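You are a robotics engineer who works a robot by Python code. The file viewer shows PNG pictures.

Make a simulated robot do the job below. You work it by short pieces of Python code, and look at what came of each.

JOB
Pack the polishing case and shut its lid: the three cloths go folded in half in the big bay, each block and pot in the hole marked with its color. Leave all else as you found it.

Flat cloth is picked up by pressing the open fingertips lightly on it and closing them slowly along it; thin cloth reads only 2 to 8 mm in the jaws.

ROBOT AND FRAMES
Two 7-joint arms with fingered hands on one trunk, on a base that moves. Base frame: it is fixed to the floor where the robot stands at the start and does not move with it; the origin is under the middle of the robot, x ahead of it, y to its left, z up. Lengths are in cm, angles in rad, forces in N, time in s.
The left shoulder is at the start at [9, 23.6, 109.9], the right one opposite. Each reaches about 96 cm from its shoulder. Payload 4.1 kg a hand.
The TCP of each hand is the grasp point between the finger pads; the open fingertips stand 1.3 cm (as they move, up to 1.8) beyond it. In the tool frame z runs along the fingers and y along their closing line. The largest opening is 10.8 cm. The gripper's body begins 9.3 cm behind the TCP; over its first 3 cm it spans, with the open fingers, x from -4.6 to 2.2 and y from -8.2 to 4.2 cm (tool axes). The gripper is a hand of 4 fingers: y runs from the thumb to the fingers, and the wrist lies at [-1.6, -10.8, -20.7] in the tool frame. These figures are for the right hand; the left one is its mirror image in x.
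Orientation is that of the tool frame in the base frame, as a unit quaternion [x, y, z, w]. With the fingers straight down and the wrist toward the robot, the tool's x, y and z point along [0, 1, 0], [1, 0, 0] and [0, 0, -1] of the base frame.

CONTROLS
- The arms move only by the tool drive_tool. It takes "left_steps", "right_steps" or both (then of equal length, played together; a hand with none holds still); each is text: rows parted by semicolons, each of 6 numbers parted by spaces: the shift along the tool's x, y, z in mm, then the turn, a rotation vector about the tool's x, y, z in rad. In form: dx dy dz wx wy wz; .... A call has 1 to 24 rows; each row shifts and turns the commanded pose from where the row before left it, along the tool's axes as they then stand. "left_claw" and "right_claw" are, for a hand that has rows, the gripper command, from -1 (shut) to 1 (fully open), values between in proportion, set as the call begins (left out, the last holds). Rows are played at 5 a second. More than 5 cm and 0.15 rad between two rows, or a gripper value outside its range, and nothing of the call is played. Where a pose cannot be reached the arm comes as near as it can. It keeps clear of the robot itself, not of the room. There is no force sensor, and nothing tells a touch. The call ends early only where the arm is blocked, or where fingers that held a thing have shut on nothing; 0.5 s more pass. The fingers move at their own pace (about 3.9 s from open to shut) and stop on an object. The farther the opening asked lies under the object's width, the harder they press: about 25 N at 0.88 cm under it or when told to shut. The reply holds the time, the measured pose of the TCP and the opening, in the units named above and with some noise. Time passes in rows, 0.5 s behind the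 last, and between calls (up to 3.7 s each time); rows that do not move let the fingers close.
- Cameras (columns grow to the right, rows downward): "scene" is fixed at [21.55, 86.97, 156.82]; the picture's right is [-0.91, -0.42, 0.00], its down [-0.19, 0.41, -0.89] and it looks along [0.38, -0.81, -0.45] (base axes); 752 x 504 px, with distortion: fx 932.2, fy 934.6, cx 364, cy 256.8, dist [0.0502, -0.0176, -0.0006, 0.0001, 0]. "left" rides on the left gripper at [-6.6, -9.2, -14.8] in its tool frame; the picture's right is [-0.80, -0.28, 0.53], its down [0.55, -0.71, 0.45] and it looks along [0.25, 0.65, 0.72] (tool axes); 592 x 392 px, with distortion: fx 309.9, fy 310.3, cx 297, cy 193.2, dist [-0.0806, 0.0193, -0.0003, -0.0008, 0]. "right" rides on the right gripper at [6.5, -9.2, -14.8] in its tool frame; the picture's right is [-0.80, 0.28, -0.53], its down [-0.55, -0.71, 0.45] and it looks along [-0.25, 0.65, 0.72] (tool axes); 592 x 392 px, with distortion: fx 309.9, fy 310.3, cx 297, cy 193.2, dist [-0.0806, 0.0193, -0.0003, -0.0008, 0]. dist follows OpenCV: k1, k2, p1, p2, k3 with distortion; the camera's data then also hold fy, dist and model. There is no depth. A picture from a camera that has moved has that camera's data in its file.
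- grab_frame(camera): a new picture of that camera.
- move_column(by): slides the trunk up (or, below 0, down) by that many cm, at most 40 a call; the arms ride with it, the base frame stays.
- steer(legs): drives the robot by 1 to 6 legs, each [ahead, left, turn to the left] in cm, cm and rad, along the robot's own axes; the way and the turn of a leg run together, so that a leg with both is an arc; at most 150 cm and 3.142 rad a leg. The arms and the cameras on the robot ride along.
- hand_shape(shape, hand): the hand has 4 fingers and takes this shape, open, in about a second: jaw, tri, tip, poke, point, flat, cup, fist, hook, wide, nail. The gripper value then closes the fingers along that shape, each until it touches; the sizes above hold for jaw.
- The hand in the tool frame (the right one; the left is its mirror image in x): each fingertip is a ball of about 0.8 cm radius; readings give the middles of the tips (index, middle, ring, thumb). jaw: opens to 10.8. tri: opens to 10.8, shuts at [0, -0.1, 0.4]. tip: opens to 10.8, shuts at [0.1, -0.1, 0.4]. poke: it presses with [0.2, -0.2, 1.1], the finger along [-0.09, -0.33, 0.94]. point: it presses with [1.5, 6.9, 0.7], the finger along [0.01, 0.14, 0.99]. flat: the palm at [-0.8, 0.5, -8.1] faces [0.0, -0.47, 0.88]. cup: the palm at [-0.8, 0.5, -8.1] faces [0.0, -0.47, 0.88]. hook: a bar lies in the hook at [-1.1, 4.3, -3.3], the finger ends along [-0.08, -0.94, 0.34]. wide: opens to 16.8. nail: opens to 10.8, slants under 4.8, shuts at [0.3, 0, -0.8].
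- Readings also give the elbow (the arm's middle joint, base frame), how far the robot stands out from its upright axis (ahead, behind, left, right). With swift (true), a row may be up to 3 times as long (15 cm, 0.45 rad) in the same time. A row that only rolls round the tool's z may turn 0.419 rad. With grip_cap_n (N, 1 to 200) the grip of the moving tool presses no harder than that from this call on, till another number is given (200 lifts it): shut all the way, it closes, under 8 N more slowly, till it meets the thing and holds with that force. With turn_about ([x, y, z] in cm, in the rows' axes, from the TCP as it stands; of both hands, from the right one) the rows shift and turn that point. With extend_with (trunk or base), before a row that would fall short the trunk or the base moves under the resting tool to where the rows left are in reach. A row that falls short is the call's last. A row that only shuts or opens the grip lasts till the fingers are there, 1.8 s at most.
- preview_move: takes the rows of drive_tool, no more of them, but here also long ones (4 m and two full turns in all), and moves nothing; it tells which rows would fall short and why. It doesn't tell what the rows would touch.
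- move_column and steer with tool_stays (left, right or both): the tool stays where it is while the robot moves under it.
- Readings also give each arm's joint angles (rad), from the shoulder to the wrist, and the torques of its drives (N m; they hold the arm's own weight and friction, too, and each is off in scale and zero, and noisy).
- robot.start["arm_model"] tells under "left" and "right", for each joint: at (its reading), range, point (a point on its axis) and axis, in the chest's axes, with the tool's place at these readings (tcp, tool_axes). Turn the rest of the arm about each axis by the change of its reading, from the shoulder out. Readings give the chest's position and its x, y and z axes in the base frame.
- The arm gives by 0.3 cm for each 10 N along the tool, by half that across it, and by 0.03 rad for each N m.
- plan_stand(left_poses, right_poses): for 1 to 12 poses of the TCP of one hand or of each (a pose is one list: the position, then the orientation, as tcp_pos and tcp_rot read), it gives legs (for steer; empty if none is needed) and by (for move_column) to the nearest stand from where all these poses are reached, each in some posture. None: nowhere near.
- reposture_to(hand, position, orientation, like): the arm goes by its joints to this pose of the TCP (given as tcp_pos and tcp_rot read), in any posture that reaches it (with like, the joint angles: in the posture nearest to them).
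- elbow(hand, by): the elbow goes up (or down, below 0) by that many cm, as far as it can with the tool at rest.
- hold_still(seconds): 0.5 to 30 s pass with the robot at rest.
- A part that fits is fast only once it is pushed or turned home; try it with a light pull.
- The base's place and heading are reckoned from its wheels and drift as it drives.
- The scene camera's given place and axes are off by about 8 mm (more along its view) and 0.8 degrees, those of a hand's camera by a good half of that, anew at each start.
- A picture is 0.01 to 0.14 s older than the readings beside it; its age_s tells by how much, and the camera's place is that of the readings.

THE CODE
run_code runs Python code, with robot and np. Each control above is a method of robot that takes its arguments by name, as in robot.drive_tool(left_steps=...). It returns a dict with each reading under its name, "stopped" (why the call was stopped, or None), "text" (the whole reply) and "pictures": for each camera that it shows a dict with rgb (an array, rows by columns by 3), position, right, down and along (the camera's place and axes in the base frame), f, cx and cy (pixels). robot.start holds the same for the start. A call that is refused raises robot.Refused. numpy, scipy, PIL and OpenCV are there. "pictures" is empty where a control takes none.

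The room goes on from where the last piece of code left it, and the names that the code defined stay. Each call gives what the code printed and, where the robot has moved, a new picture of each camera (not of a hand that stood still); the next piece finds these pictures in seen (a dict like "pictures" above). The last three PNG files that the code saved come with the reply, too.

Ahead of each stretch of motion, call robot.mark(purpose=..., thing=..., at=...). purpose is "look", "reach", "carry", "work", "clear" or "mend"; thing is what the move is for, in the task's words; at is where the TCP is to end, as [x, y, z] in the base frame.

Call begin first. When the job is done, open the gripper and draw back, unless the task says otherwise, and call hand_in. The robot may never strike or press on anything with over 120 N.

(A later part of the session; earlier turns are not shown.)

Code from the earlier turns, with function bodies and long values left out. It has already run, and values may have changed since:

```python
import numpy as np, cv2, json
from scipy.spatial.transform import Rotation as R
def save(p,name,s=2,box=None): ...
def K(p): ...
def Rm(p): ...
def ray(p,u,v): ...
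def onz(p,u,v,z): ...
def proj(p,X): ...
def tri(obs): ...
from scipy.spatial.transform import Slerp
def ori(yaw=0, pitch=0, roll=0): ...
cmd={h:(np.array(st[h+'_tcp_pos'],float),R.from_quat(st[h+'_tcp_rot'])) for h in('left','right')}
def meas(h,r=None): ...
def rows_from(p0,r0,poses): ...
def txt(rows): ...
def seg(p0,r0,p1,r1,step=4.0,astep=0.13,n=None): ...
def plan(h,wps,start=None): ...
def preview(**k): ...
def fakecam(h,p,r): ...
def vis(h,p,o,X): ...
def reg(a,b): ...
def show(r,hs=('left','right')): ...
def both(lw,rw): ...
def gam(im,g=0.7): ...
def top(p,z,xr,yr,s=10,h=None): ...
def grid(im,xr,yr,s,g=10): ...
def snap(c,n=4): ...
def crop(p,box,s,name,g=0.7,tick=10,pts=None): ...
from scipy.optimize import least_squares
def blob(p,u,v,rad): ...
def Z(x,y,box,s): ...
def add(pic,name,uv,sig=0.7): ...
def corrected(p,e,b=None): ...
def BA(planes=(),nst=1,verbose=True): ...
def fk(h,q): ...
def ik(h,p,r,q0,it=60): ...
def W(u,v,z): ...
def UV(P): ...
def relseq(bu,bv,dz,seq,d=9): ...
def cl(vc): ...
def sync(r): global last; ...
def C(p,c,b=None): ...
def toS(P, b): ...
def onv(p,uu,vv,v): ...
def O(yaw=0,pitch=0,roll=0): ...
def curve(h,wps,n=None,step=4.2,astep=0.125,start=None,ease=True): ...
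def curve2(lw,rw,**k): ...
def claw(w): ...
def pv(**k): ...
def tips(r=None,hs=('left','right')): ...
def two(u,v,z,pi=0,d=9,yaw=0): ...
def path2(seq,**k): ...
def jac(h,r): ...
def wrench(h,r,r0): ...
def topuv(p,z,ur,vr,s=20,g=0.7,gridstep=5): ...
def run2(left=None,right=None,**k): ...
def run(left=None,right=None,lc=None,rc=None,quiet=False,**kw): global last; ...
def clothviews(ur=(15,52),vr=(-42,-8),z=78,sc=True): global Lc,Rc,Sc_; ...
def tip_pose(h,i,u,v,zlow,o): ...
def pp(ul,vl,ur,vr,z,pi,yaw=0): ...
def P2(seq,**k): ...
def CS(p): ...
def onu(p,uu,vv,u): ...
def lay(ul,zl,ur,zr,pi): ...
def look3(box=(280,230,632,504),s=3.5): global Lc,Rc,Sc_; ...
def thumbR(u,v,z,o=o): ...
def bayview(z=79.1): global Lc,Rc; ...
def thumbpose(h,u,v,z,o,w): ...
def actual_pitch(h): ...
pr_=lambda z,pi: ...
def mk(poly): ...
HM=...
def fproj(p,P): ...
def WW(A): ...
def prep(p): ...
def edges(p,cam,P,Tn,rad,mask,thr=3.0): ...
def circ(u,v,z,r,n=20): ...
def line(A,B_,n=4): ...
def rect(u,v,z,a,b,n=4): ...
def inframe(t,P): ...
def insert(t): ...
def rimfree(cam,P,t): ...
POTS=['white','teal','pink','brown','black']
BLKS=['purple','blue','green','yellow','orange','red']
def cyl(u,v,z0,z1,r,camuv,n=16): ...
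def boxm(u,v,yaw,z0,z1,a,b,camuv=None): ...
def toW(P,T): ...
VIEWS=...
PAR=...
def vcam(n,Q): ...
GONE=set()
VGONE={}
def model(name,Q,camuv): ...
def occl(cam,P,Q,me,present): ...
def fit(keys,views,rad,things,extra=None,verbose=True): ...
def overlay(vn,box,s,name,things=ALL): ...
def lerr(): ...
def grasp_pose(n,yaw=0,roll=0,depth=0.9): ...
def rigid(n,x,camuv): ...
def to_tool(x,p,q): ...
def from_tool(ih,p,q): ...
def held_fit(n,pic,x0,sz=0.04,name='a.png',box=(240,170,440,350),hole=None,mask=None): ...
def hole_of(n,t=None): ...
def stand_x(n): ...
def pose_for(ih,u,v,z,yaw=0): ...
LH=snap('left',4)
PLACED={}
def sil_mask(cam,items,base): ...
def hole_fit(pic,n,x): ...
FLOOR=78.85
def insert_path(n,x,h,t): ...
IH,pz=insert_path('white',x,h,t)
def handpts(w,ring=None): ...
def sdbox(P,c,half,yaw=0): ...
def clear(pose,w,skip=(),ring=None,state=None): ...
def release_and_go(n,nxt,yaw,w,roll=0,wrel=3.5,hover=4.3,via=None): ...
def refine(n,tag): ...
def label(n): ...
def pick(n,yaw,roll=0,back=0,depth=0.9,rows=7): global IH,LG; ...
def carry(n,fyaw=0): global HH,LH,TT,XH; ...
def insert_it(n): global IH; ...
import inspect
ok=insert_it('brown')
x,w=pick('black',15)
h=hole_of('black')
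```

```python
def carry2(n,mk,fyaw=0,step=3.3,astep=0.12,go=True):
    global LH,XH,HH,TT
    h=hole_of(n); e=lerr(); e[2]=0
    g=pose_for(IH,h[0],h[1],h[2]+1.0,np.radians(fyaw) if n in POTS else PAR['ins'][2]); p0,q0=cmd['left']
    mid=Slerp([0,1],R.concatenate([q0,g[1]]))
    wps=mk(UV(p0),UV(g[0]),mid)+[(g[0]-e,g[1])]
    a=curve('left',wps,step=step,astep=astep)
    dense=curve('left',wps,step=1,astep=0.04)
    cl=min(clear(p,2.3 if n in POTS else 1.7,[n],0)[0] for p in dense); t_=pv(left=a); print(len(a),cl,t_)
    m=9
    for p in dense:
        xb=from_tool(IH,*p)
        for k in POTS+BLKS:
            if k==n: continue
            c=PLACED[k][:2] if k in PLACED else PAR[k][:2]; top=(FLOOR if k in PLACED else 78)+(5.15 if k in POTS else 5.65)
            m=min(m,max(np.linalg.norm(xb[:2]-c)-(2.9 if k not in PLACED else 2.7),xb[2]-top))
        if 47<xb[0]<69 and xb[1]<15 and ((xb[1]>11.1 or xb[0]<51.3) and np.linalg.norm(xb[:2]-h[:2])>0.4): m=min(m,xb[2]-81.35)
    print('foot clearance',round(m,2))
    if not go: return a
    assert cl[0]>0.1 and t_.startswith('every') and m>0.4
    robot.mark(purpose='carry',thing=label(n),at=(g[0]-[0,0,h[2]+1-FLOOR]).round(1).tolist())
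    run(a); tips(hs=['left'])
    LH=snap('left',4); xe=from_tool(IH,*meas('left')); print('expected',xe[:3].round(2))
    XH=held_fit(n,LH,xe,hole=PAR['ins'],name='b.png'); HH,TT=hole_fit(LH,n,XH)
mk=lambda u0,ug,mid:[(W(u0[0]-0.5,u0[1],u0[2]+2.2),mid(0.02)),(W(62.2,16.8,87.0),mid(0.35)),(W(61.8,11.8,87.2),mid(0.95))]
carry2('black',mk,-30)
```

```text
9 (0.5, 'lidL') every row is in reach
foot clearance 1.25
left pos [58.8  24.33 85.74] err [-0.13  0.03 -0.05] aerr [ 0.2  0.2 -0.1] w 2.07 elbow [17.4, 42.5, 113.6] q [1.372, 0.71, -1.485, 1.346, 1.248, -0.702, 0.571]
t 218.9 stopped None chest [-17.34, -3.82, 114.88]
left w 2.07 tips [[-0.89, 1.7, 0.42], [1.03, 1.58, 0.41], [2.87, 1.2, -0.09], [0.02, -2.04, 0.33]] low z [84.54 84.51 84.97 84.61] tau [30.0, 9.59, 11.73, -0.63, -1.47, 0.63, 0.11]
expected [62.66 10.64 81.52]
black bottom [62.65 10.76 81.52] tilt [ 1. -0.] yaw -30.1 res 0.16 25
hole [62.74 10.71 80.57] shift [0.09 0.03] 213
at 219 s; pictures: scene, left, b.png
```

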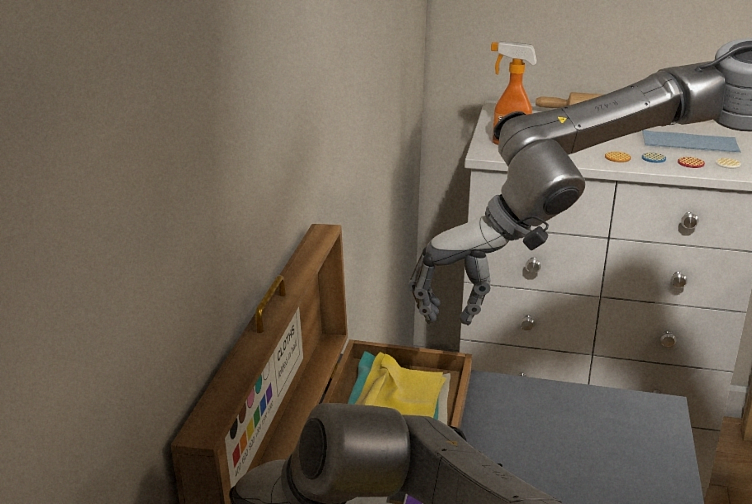

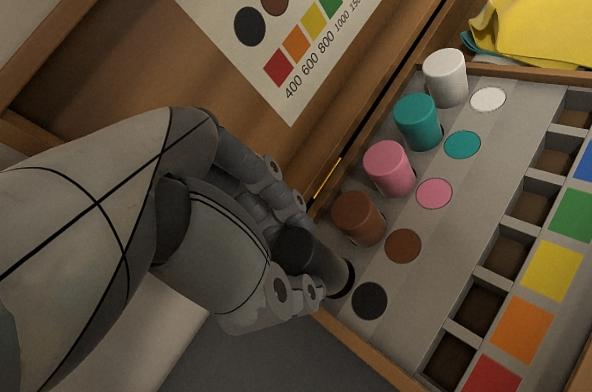

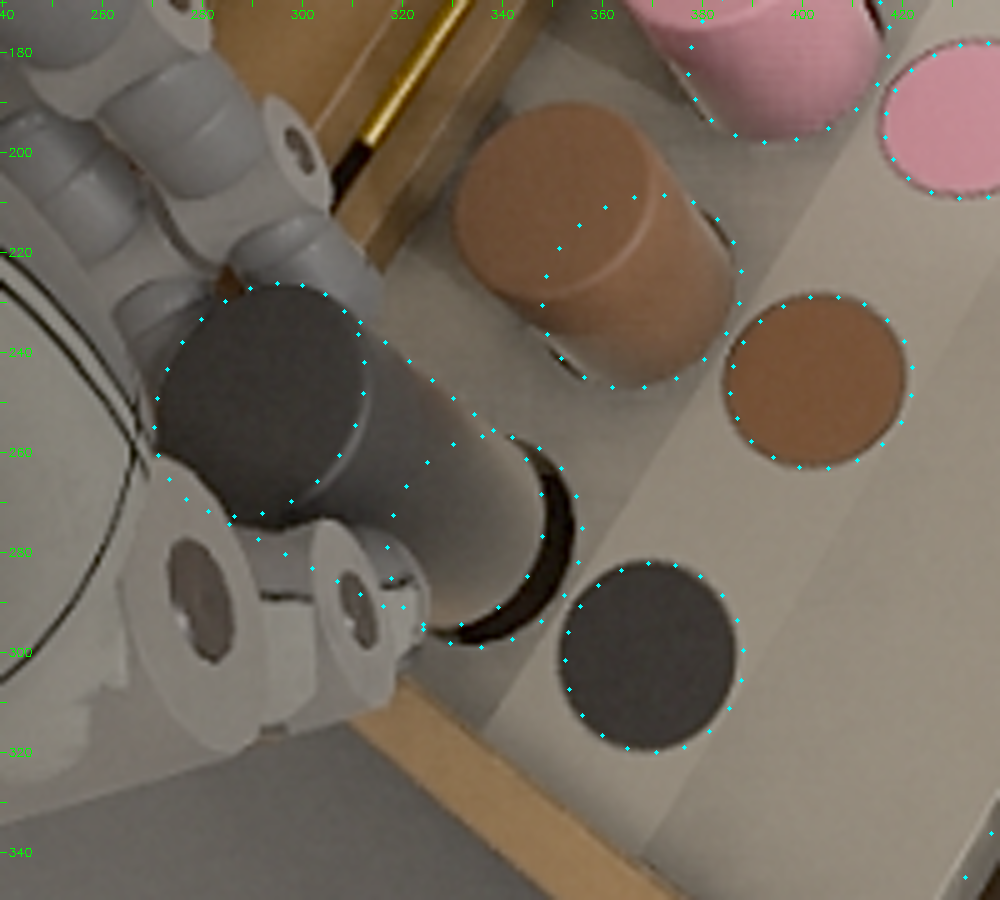

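```python
ok=insert_it('black')
print(ok)
def release2(n,nxt,yaw,w,mk,roll=0,wrel=3.5,hover=4.3,rise=(1.0,3.0),go=True,rows=3):
    h=hole_of(n); PLACED[n]=np.r_[h[:2],FLOOR,0,0,PAR['ins'][2]]; GONE.add(n)
    p0,q0=cmd['left']; u0=UV(p0)
    a0=[(p0,q0)]*rows+[(p0+[0,0,z],q0) for z in rise]
    g=grasp_pose(nxt,yaw,roll); ug=UV(g[0])
    mid=Slerp([0,1],R.concatenate([q0,g[1]]))
    wps=mk(u0,ug,mid)+[(g[0]+[0,0,hover],g[1])]
    a=curve('left',wps,step=4.0,astep=0.13,start=a0[-1]); dense=curve('left',wps,step=1.0,astep=0.04,start=a0[-1])
    cl=min(clear(p,w)[0] for p in dense); t_=pv(left=(a0[rows:]+a)[:24]); print(len(a),cl,t_,'at grasp',clear(g,w,[nxt]))
    if not go: return
    assert cl[0]>0.2 and t_.startswith('every')
    robot.mark(purpose='clear',thing=label(n),at=(p0+[0,0,rise[-1]]).round(1).tolist())
    run(a0,lc=claw(wrel),quiet=True)
    robot.mark(purpose='reach',thing=label(nxt),at=g[0].round(1).tolist())
    run(a,lc=claw(w))
mk=lambda u0,ug,mid:[(W(u0[0]-2.5,u0[1]+0.5,88.0),mid(0.03)),(W(53.5,16.5,88.8),mid(0.55))]
if ok:
    release2('black','purple',44,3.5,mk,wrel=3.3); refine('purple','Lpurple')
```

```text
left pos [58.85 24.47 83.18] err [-0.16  0.12 -0.05] aerr [ 0.3  0.  -0.1] w 2.09 elbow [17.3, 42.3, 111.8] q [1.328, 0.691, -1.484, 1.316, 1.222, -0.658, 0.565]
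t 220.6 stopped None chest [-17.36, -3.82, 114.88]
force [ 4.61 -1.38 -0.87  0.21  0.64 -0.07]
left w 2.09 tips [[-0.8, 1.66, 0.43], [1.03, 1.58, 0.41], [2.87, 1.2, -0.09], [0.02, -2.04, 0.33]] low z [82.   81.96 82.39 82.02] tau [29.35, 10.34, 11.46, 0.34, -1.48, 0.58, 0.08]
black bottom [62.79 10.69 78.93] tilt [-1.6 -0.4] yaw -30.1 res 0.27 22
top moved px 0.43 z err -0.05
True
12 (0.4, 'lidL') every row is in reach at grasp [(5.3, 'case'), (9.7, 'orange'), (10.8, 'yellow')]
left pos [41.88 30.74 87.04] err [-0.15  0.12  0.05] aerr [0.4 0.  0.1] w 3.4 elbow [12.4, 48.4, 112.8] q [1.274, 0.89, -1.44, 1.979, 0.845, -1.702, 2.155]
t 225.9 stopped None chest [-17.41, -3.82, 114.73]
purple was [47.74 20.54  0.77] now [47.71 20.55  0.79] [45.1]
at 226 s; pictures: scene, left, c.png, a.png
```

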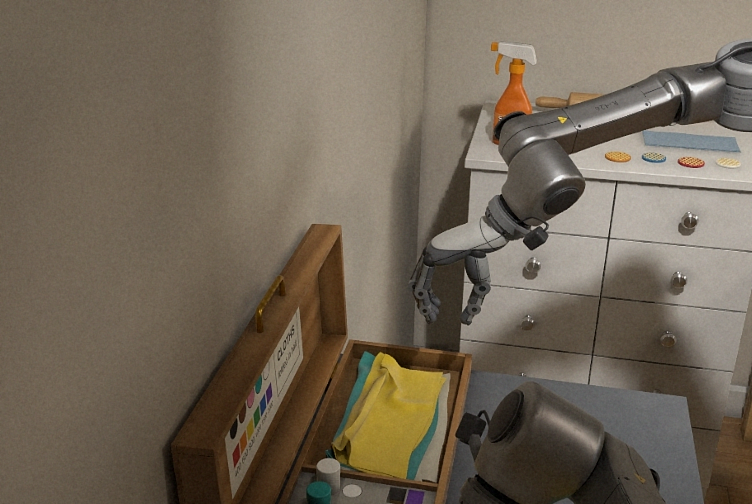

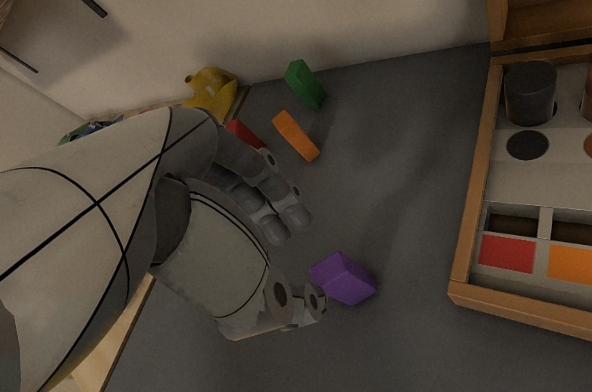

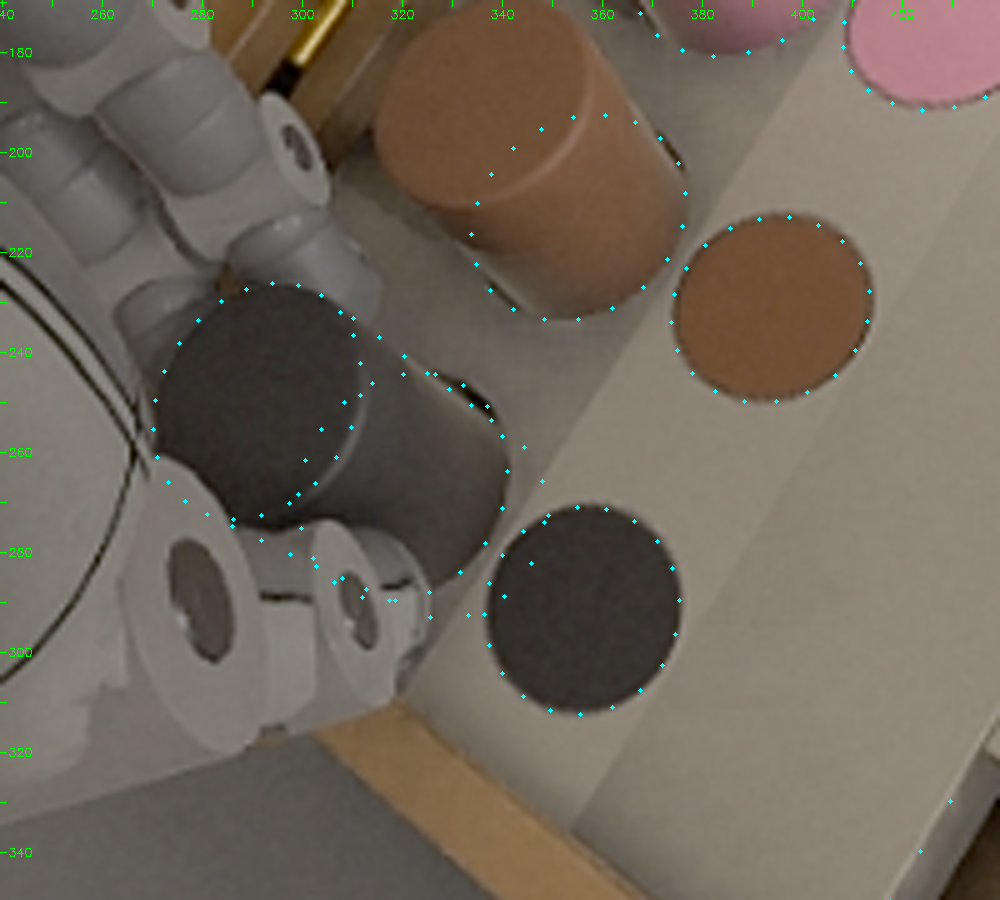

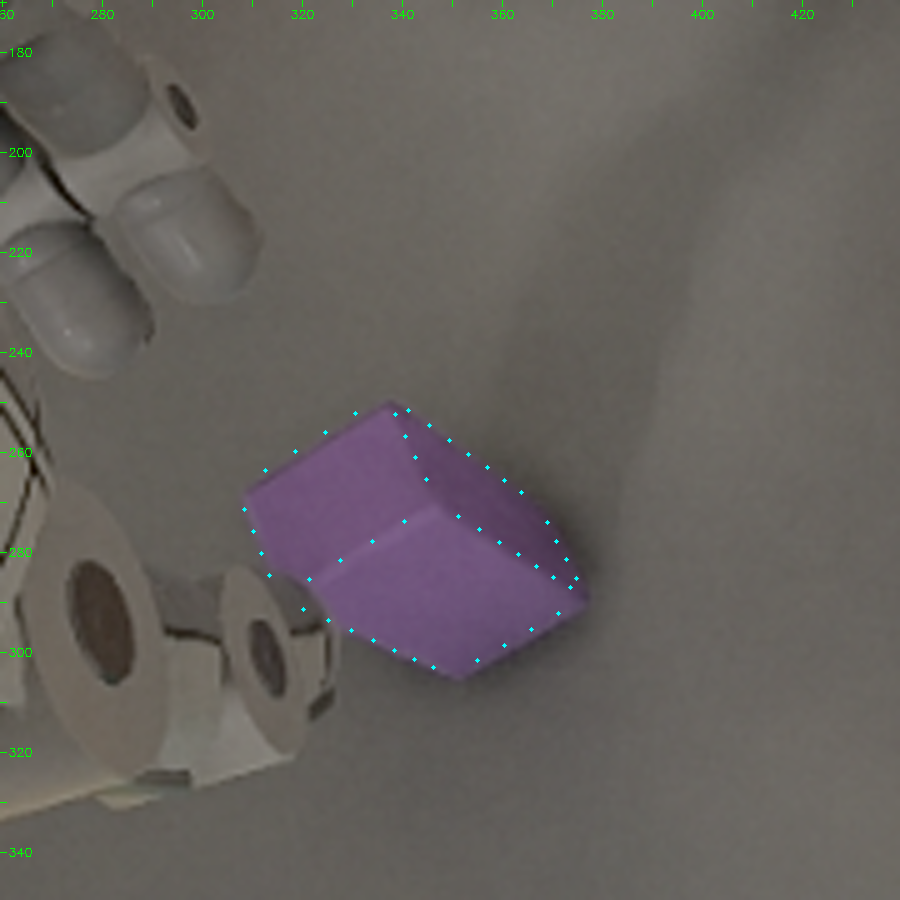

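```python
sv={k:v.copy() for k,v in PAR.items()}
d0=PAR['dim'].copy()
ex=lambda Q:(Q['dim'][:3]-d0[:3])/0.005
vs=['Lpurple','Lblack','Lbrown','Lpink','Lteal','LW','L2','L1']
for rad in (3,2,1.5): fit(['dim']+BLKS,vs,rad,BLKS,extra=ex)
print(PAR['dim'].round(2))
for b in BLKS: print(b,PAR[b][:2].round(2),np.degrees(PAR[b][2]).round(1),' was',sv[b][:2].round(2),np.degrees(sv[b][2]).round(1))
overlay('Lpurple',(290,230,400,320),9,'a.png',['purple'])
overlay('Lpurple',(210,45,340,175),7,'b.png',BLKS)
crop(VIEWS['Lpurple'][0],(290,230,400,320),9,'c.png',g=0.6)
```

```text
{'Lpurple': 0.26, 'Lbrown': 0.36, 'Lpink': 0.45, 'Lteal': 0.22, 'LW': 0.77, 'L2': 0.32, 'L1': 0.25}
{'Lpurple': 0.23, 'Lbrown': 0.26, 'Lpink': 0.47, 'Lteal': 0.18, 'LW': 0.67, 'L2': 0.3, 'L1': 0.24}
{'Lpurple': 0.22, 'Lbrown': 0.23, 'Lpink': 0.45, 'Lteal': 0.14, 'LW': 0.47, 'L2': 0.27, 'L1': 0.25}
[77.96  1.38  5.12  1.71  2.45  5.66]
purple [47.75 20.55] 43.8  was [47.71 20.55] 45.1
blue [49.38 44.05] 80.9  was [49.39 44.04] 79.9
green [67.71 32.75] -91.0  was [67.74 32.77] -91.3
yellow [51.01 38.55] -37.2  was [51.01 38.54] -38.7
orange [60.44 30.85] -39.1  was [60.52 30.91] -40.1
red [59.73 38.58] -72.5  was [59.97 38.65] -70.1
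at 226 s; pictures: a.png, b.png, c.png
```

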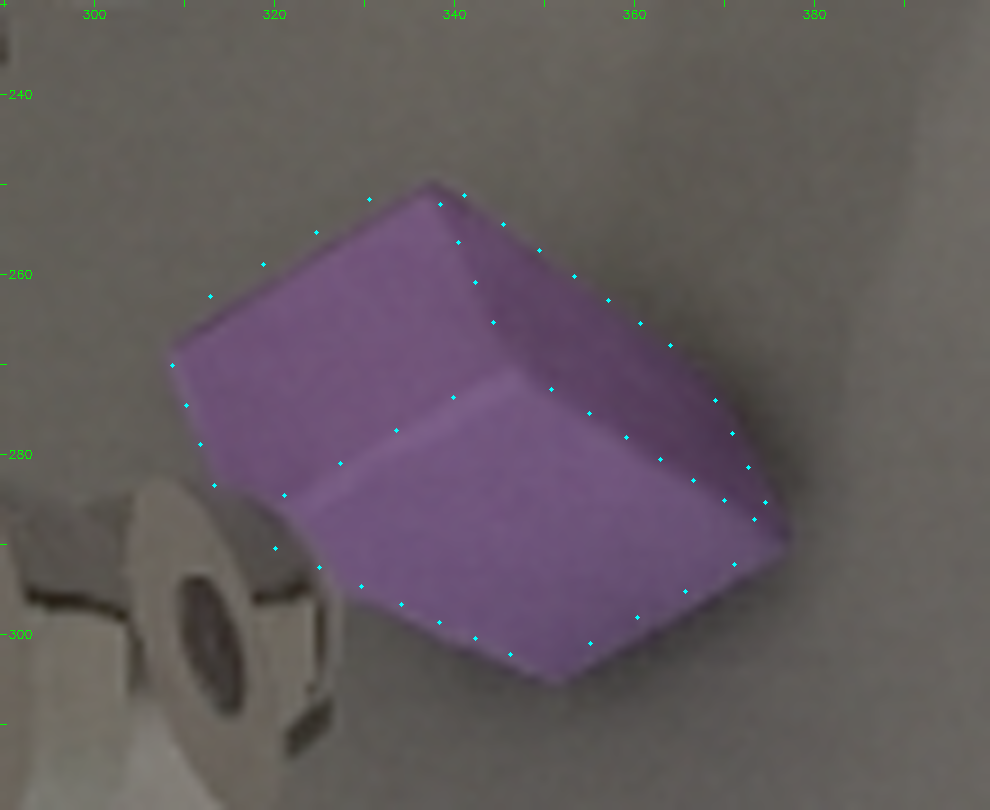

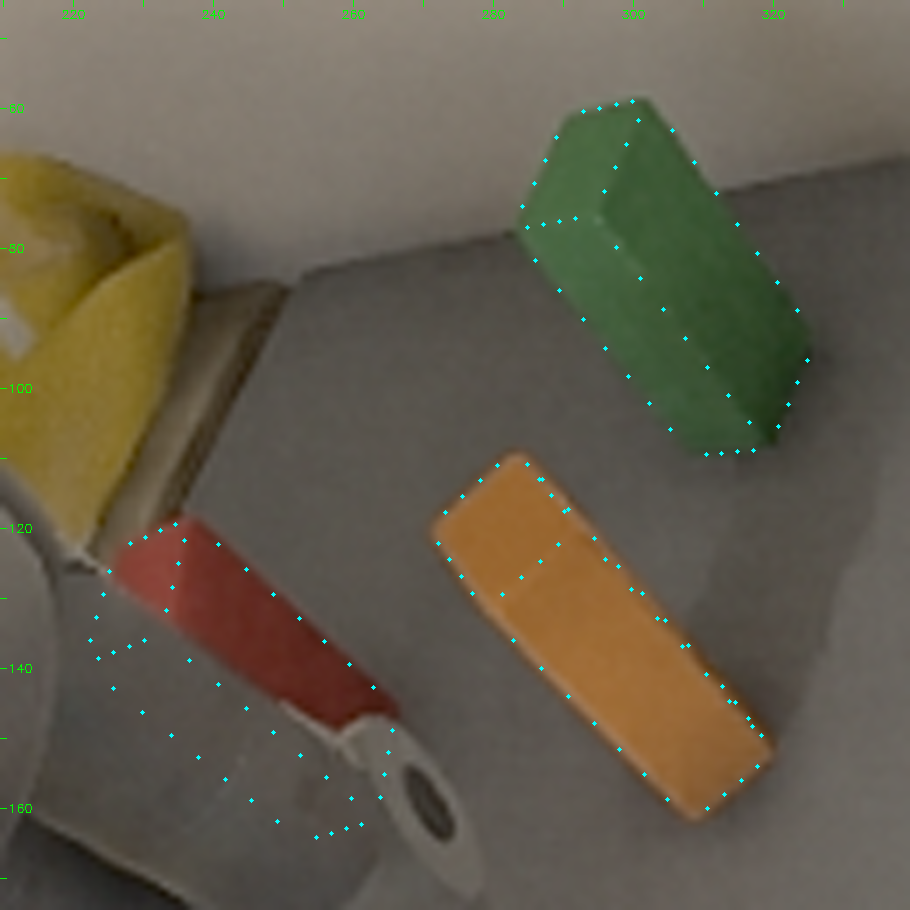

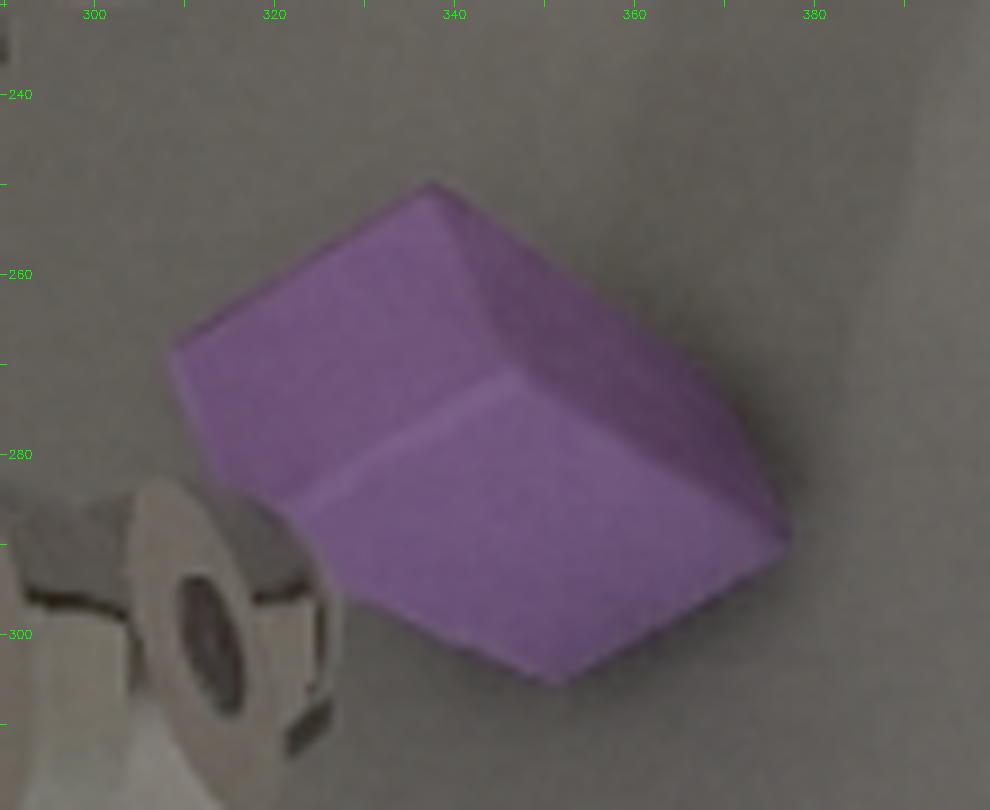

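```python
PAR['red']=sv['red'].copy(); PAR['dim'][3:]=[1.7,2.48,5.62]
for rad in (3,2,1.5): fit(['purple'],['Lpurple'],rad,['purple'])
print(PAR['purple'][:2].round(2),np.degrees(PAR['purple'][2]).round(1))
yaw=np.degrees(PAR['purple'][2])
assert abs(yaw-44.5)<3
x,w=pick('purple',yaw); print(w)
```

```text
{'Lpurple': 0.26}
{'Lpurple': 0.2}
{'Lpurple': 0.15}
[47.66 20.41] 44.0
at [47.72 20.36 82.65] want [47.73 20.34 82.68]
left w 1.38 tips [[-0.91, 1.53, 0.45], [0.99, 1.41, 0.52], [2.83, 0.76, 0.0], [0.01, -1.43, 0.33]] low z [81.43 81.37 81.89 81.54] tau [24.43, 9.1, 10.49, 1.41, -1.87, -0.33, 0.1]
purple bottom [47.61 20.21 77.96] tilt [-2.   0.2] yaw 47.1 res 0.11 28
1.38
at 230 s; pictures: scene, left, a.png
```

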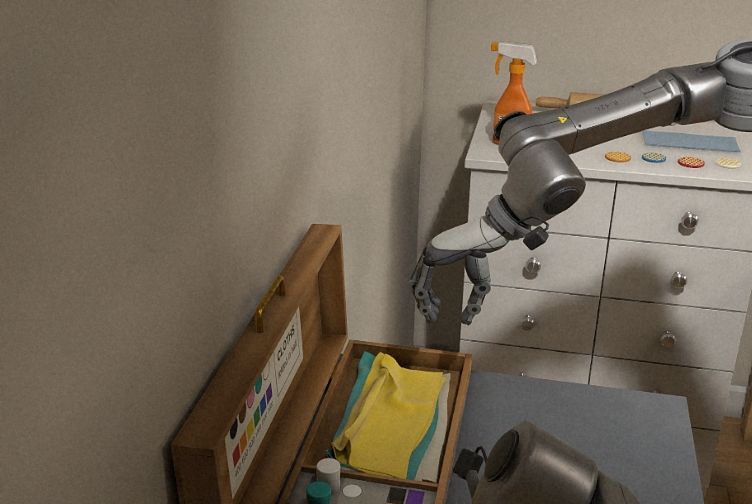

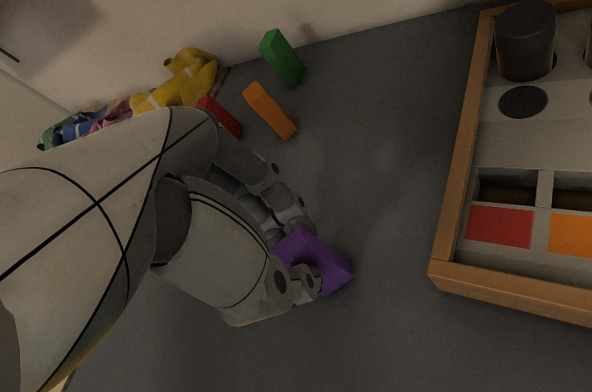

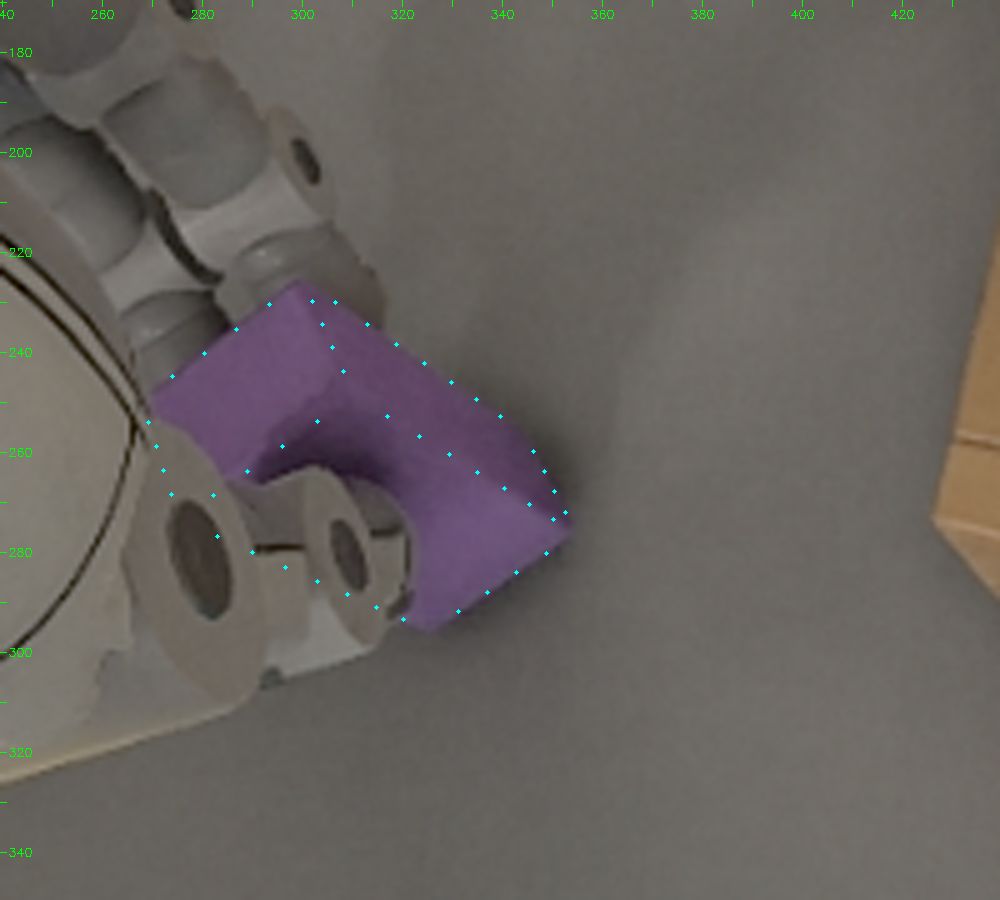

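```python
mk=lambda u0,ug,mid:[(W(u0[0],u0[1]-0.2,u0[2]+2.4),mid(0.0)),(W(u0[0]+1.0,16.3,87.8),mid(0.15)),(W(52.8,3,88.2),mid(0.85)),(W(ug[0]-0.1,ug[1]+1.2,ug[2]+1.1),mid(1))]
carry2('purple',mk,step=3.8,astep=0.13)
```

```text
11 (3.8, 'case') every row is in reach
foot clearance 1.86
left pos [54.42  5.59 86.24] err [-0.16  0.01 -0.05] aerr [ 0.1  0.1 -0.1] w 1.38 elbow [22.29, 31.9, 111.8] q [1.429, 0.408, -1.52, 1.52, 0.766, -1.244, 1.555]
t 232.8 stopped None chest [-17.38, -3.89, 114.72]
left w 1.38 tips [[-0.91, 1.53, 0.45], [0.99, 1.41, 0.52], [2.83, 0.76, 0.0], [0.01, -1.43, 0.33]] low z [85.01 84.99 85.54 85.07] tau [27.78, 7.47, 11.16, 0.32, -1.85, -0.04, 0.05]
expected [54.25 -6.61 81.52]
purple bottom [54.24 -6.64 81.52] tilt [-1.   0.4] yaw 0.4 res 0.11 25
hole [54.32 -6.43 80.57] shift [0.05 0.07] 19
at 233 s; pictures: scene, left, b.png
```

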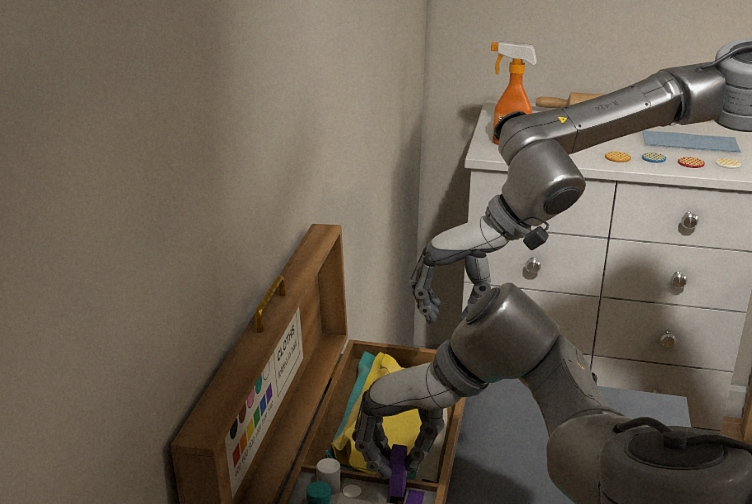

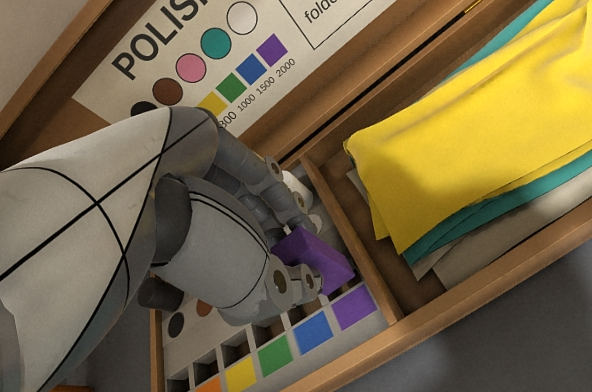

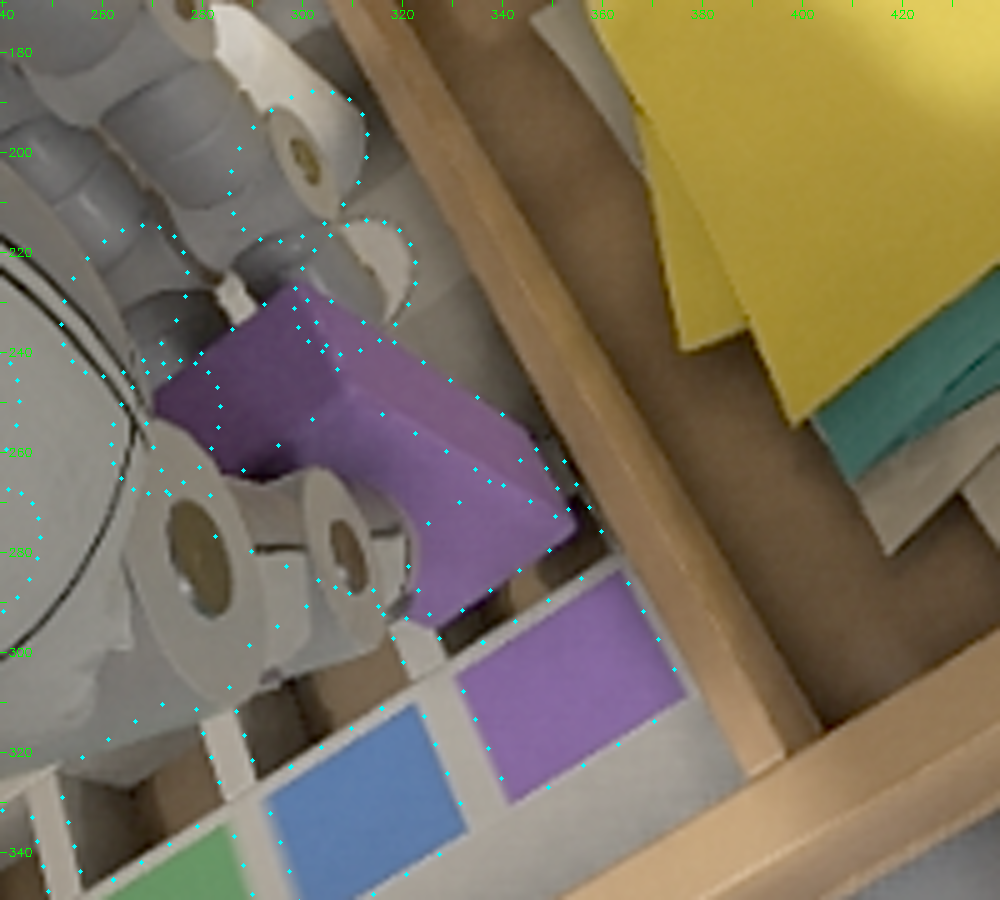

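```python
cam=corrected(LH,PAR['left'])
crop(LH,(270,240,390,350),8,'a.png',g=0.6,pts=list(fproj(cam,insert(TT)[0])))
import PIL.Image as PI
PI.fromarray((HM*255).astype(np.uint8) if HM.dtype==bool else HM).save('b.png')
```

```text
at 233 s; pictures: a.png, b.png
```

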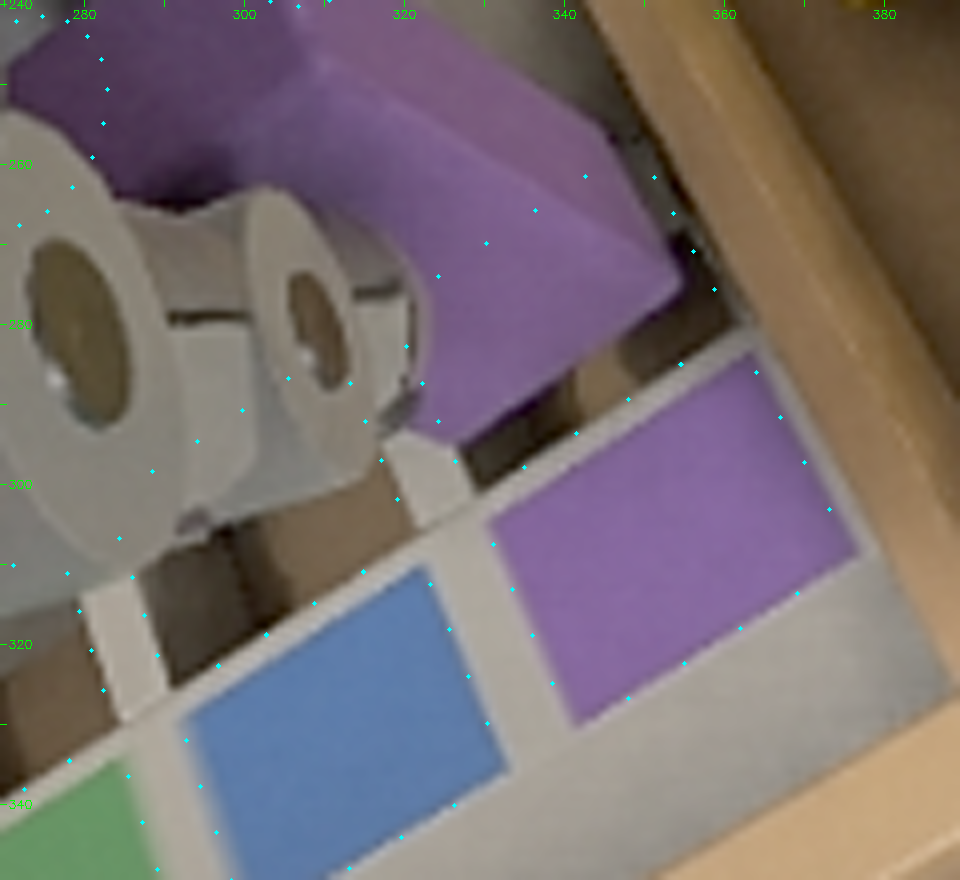

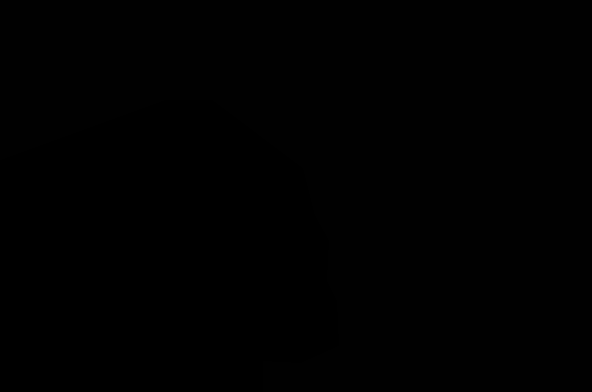

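```python
HMB=np.ones_like(HM)
poly=np.array([(0,165),(100,122),(170,103),(210,104),(225,122),(282,160),(300,188),(310,208),(320,232),(318,240),(270,250),(284,262),(304,259),(324,270),(327,292),(317,303),(294,312),(284,315),(236,330),(218,318),(160,280),(60,392),(0,392)],np.int32)
cv2.fillPoly(HMB,[poly],0)
def hole_fit(pic,n,x):
    cam=corrected(pic,PAR['left']); t=PAR['ins'].copy(); m=sil_mask(cam,[(n,x)]+list(PLACED.items()),HMB); hc=WW(hole_of(n))
    for rad in(3,2,1.5):
        P,T=insert(t); ok,tg,nn,g=edges(pic,cam,P,T,rad,m); ok&=rimfree(cam,P,t)
        w=(np.clip(g/12,.2,1)*np.exp(-np.linalg.norm(P-hc,axis=1)/6))[ok]/0.4
        def f(y):
            tt=t.copy(); tt[:2]=y; return np.r_[((fproj(cam,insert(tt)[0][ok])-tg[ok])*nn[ok]).sum(1)*w,(y-PAR['ins'][:2])/0.3]
        t[:2]=least_squares(f,t[:2],loss='soft_l1').x
    h=hole_of(n,t); print('hole',h.round(2),'shift',(t[:2]-PAR['ins'][:2]).round(2),ok.sum()); return h,t
HH,TT=hole_fit(LH,'purple',XH)
P_,T_,V_=rigid('purple',XH,UV(cam['position']))
crop(LH,(270,240,390,350),8,'a.png',g=0.6,pts=list(fproj(cam,insert(TT)[0]))+list(fproj(cam,P_[V_>0])))
```

```text
hole [54.33 -6.45 80.57] shift [0.06 0.04] 140
at 233 s; pictures: a.png
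```

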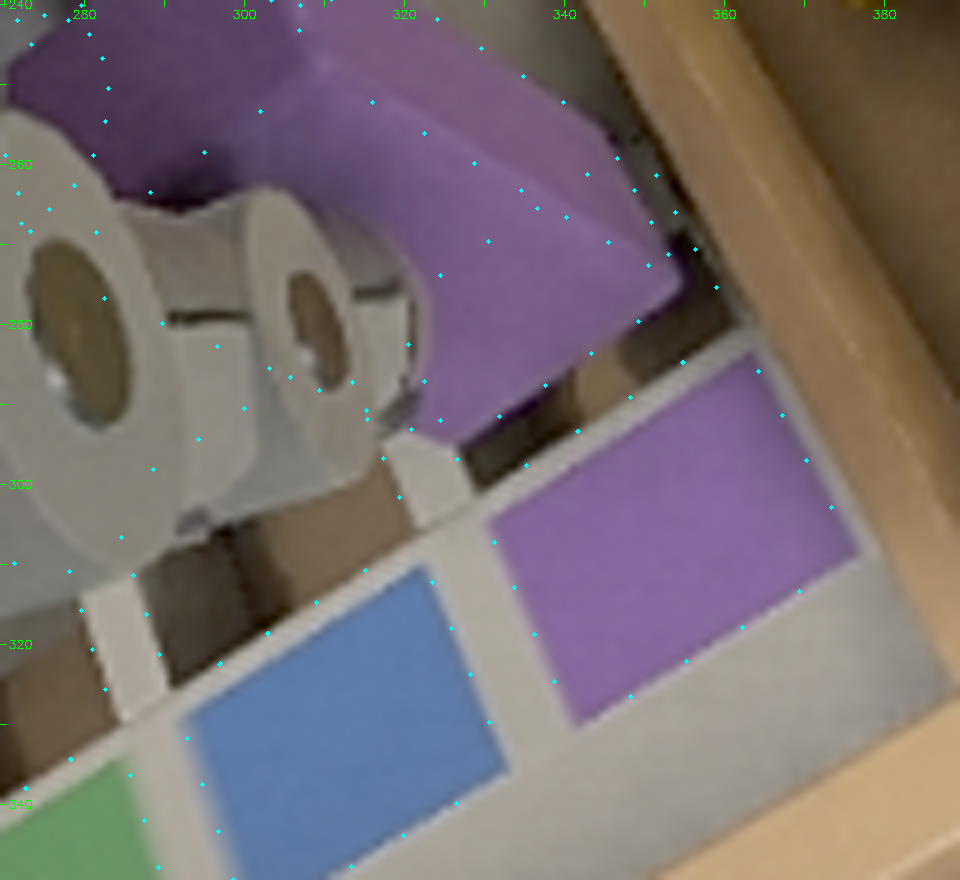

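```python
ok=insert_it('purple'); print(ok)
mkb=lambda u0,ug,mid:[(W(u0[0]-0.3,u0[1]+2.5,88.6),mid(0.02)),(W(52,20,89.6),mid(0.5)),(W(ug[0]+0.2,ug[1]-4,88.6),mid(0.95))]
if ok: release2('purple','blue',81,3.5,mkb,wrel=2.8,go=False)
print([(j['range']) for j in robot.start['arm_model']['left']['joints']] if 'joints' in robot.start['arm_model']['left'] else robot.start['arm_model']['left'])
```

```text
left pos [54.49  5.76 83.66] err [-0.12  0.07 -0.07] aerr [0.  0.1 0. ] w 1.38 elbow [22.2, 31.4, 110.2] q [1.398, 0.384, -1.543, 1.485, 0.726, -1.23, 1.557]
t 234.5 stopped None chest [-17.36, -3.91, 114.72]
force [ 1.09 -1.09 -0.37  0.22  0.13  0.03]
left w 1.38 tips [[-0.91, 1.53, 0.45], [0.99, 1.41, 0.52], [2.83, 0.76, 0.0], [0.01, -1.43, 0.33]] low z [82.42 82.44 83.02 82.48] tau [27.92, 8.0, 10.89, 0.53, -1.82, -0.07, 0.12]
purple bottom [54.78 -6.26 78.94] tilt [ 1.3 -4.7] yaw 1.8 res 0.21 24
top moved px 0.82 z err -0.07
True
15 (1.8, 'purple') every row is in reach at grasp [(1.5, 'yellow'), (9.0, 'red'), (12.8, 'orange')]
{'at': [1.13045, 1.21841, -0.551, 2.18864, 1.24407, -1.71269, 1.08245], 'range': [[-1.15192, 2.96706], [-0.40143, 2.56563], [-2.56563, 2.56563], [0.03491, 2.51327], [-2.86234, 2.86234], [-2.00713, 2.00713], [-3.00197, 3.00197]], 'point': [[6.56, 16.58, 0.06], [8.53, 23.57, 1.25], [14.84, 33.16, 1.14], [31.88, 54.05, 2.36], [37.63, 46.08, 7.37], [48.57, 29.51, 19.7], [51.9, 29.51, 15.33]], 'axis': [[0.0012, -0.9554, -0.2954], [0.4227, -0.2673, 0.866], [-0.5492, -0.8356, 0.0102], [0.3928, -0.2689, -0.8794], [-0.2831, 0.8745, -0.3939], [-0.7026, -0.4686, -0.5354], [-0.6062, 0.0002, 0.7953]], 'slides': [False, False, False, False, False, False, False], 'tcp': [59.5, 27.89, -0.93], 'tool_axes': [[0.0006, 1.0, 0.0001], [1.0, -0.0006, 0.0055], [0.0055,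 0.0001, -1.0]]}
at 234 s; pictures: scene, left, c.png
```

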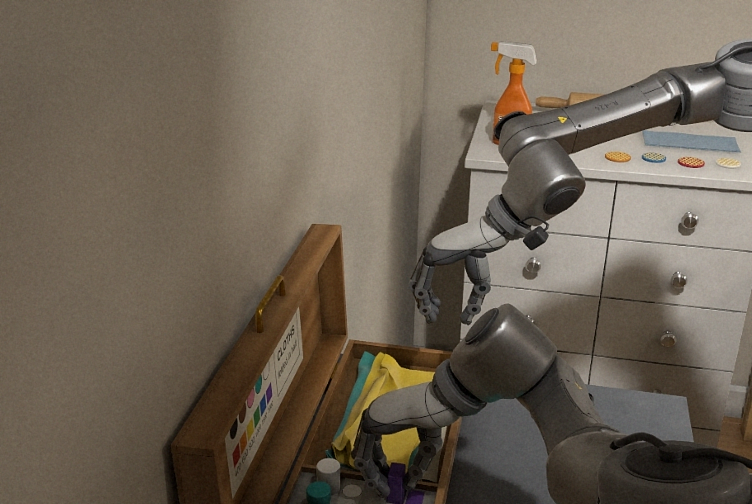

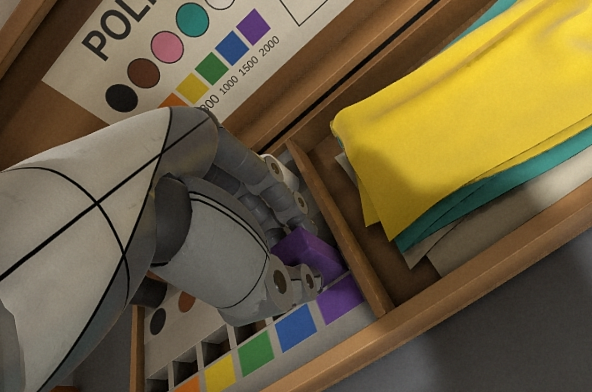

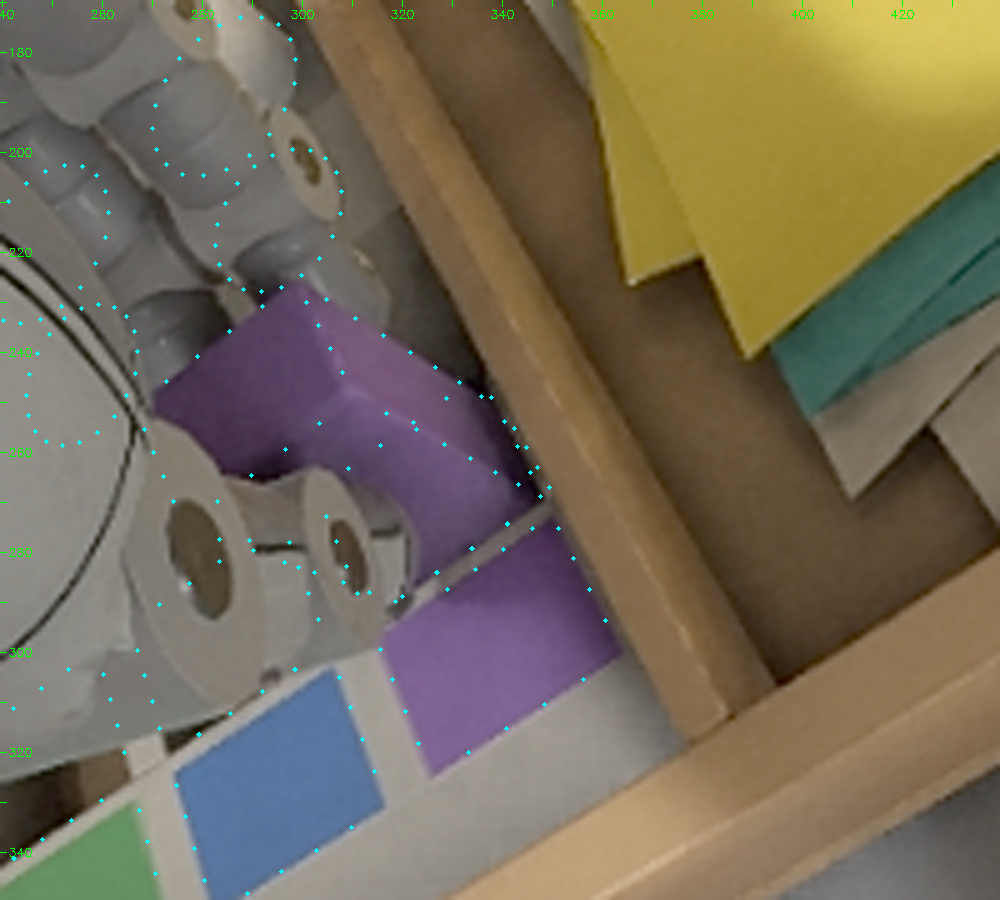

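```python
def refine(n,tag):
    p=snap('left',4); VIEWS[tag]=(p,'left',1,HM); VGONE[tag]=set(GONE); old=PAR[n].copy()
    for rad in(4,3,2,1.5): fit([n],[tag],rad,[n],verbose=False)
    print(n,'was',old[:2].round(2),np.degrees(old[2:]).round(1),'now',PAR[n][:2].round(2),np.degrees(PAR[n][2:]).round(1))
    overlay(tag,(260,170,440,350),5,'a.png',[n]); return p
release2('purple','blue',81,3.5,mkb,wrel=2.8); refine('blue','Lblue');
```

```text
15 (1.8, 'purple') every row is in reach at grasp [(1.5, 'yellow'), (9.0, 'red'), (12.8, 'orange')]
left pos [38.19 53.94 86.99] err [-0.2  -0.03  0.01] aerr [ 0.2  0.2 -0.1] w 3.5 elbow [5.1, 54.1, 114.1] q [1.189, 1.126, -1.372, 1.71, 1.007, -1.717, 2.276]
t 240.9 stopped None chest [-17.45, -3.74, 114.61]
blue was [49.38 44.05] [80.9] now [49.33 43.76] [80.]
at 241 s; pictures: scene, left, a.png
```

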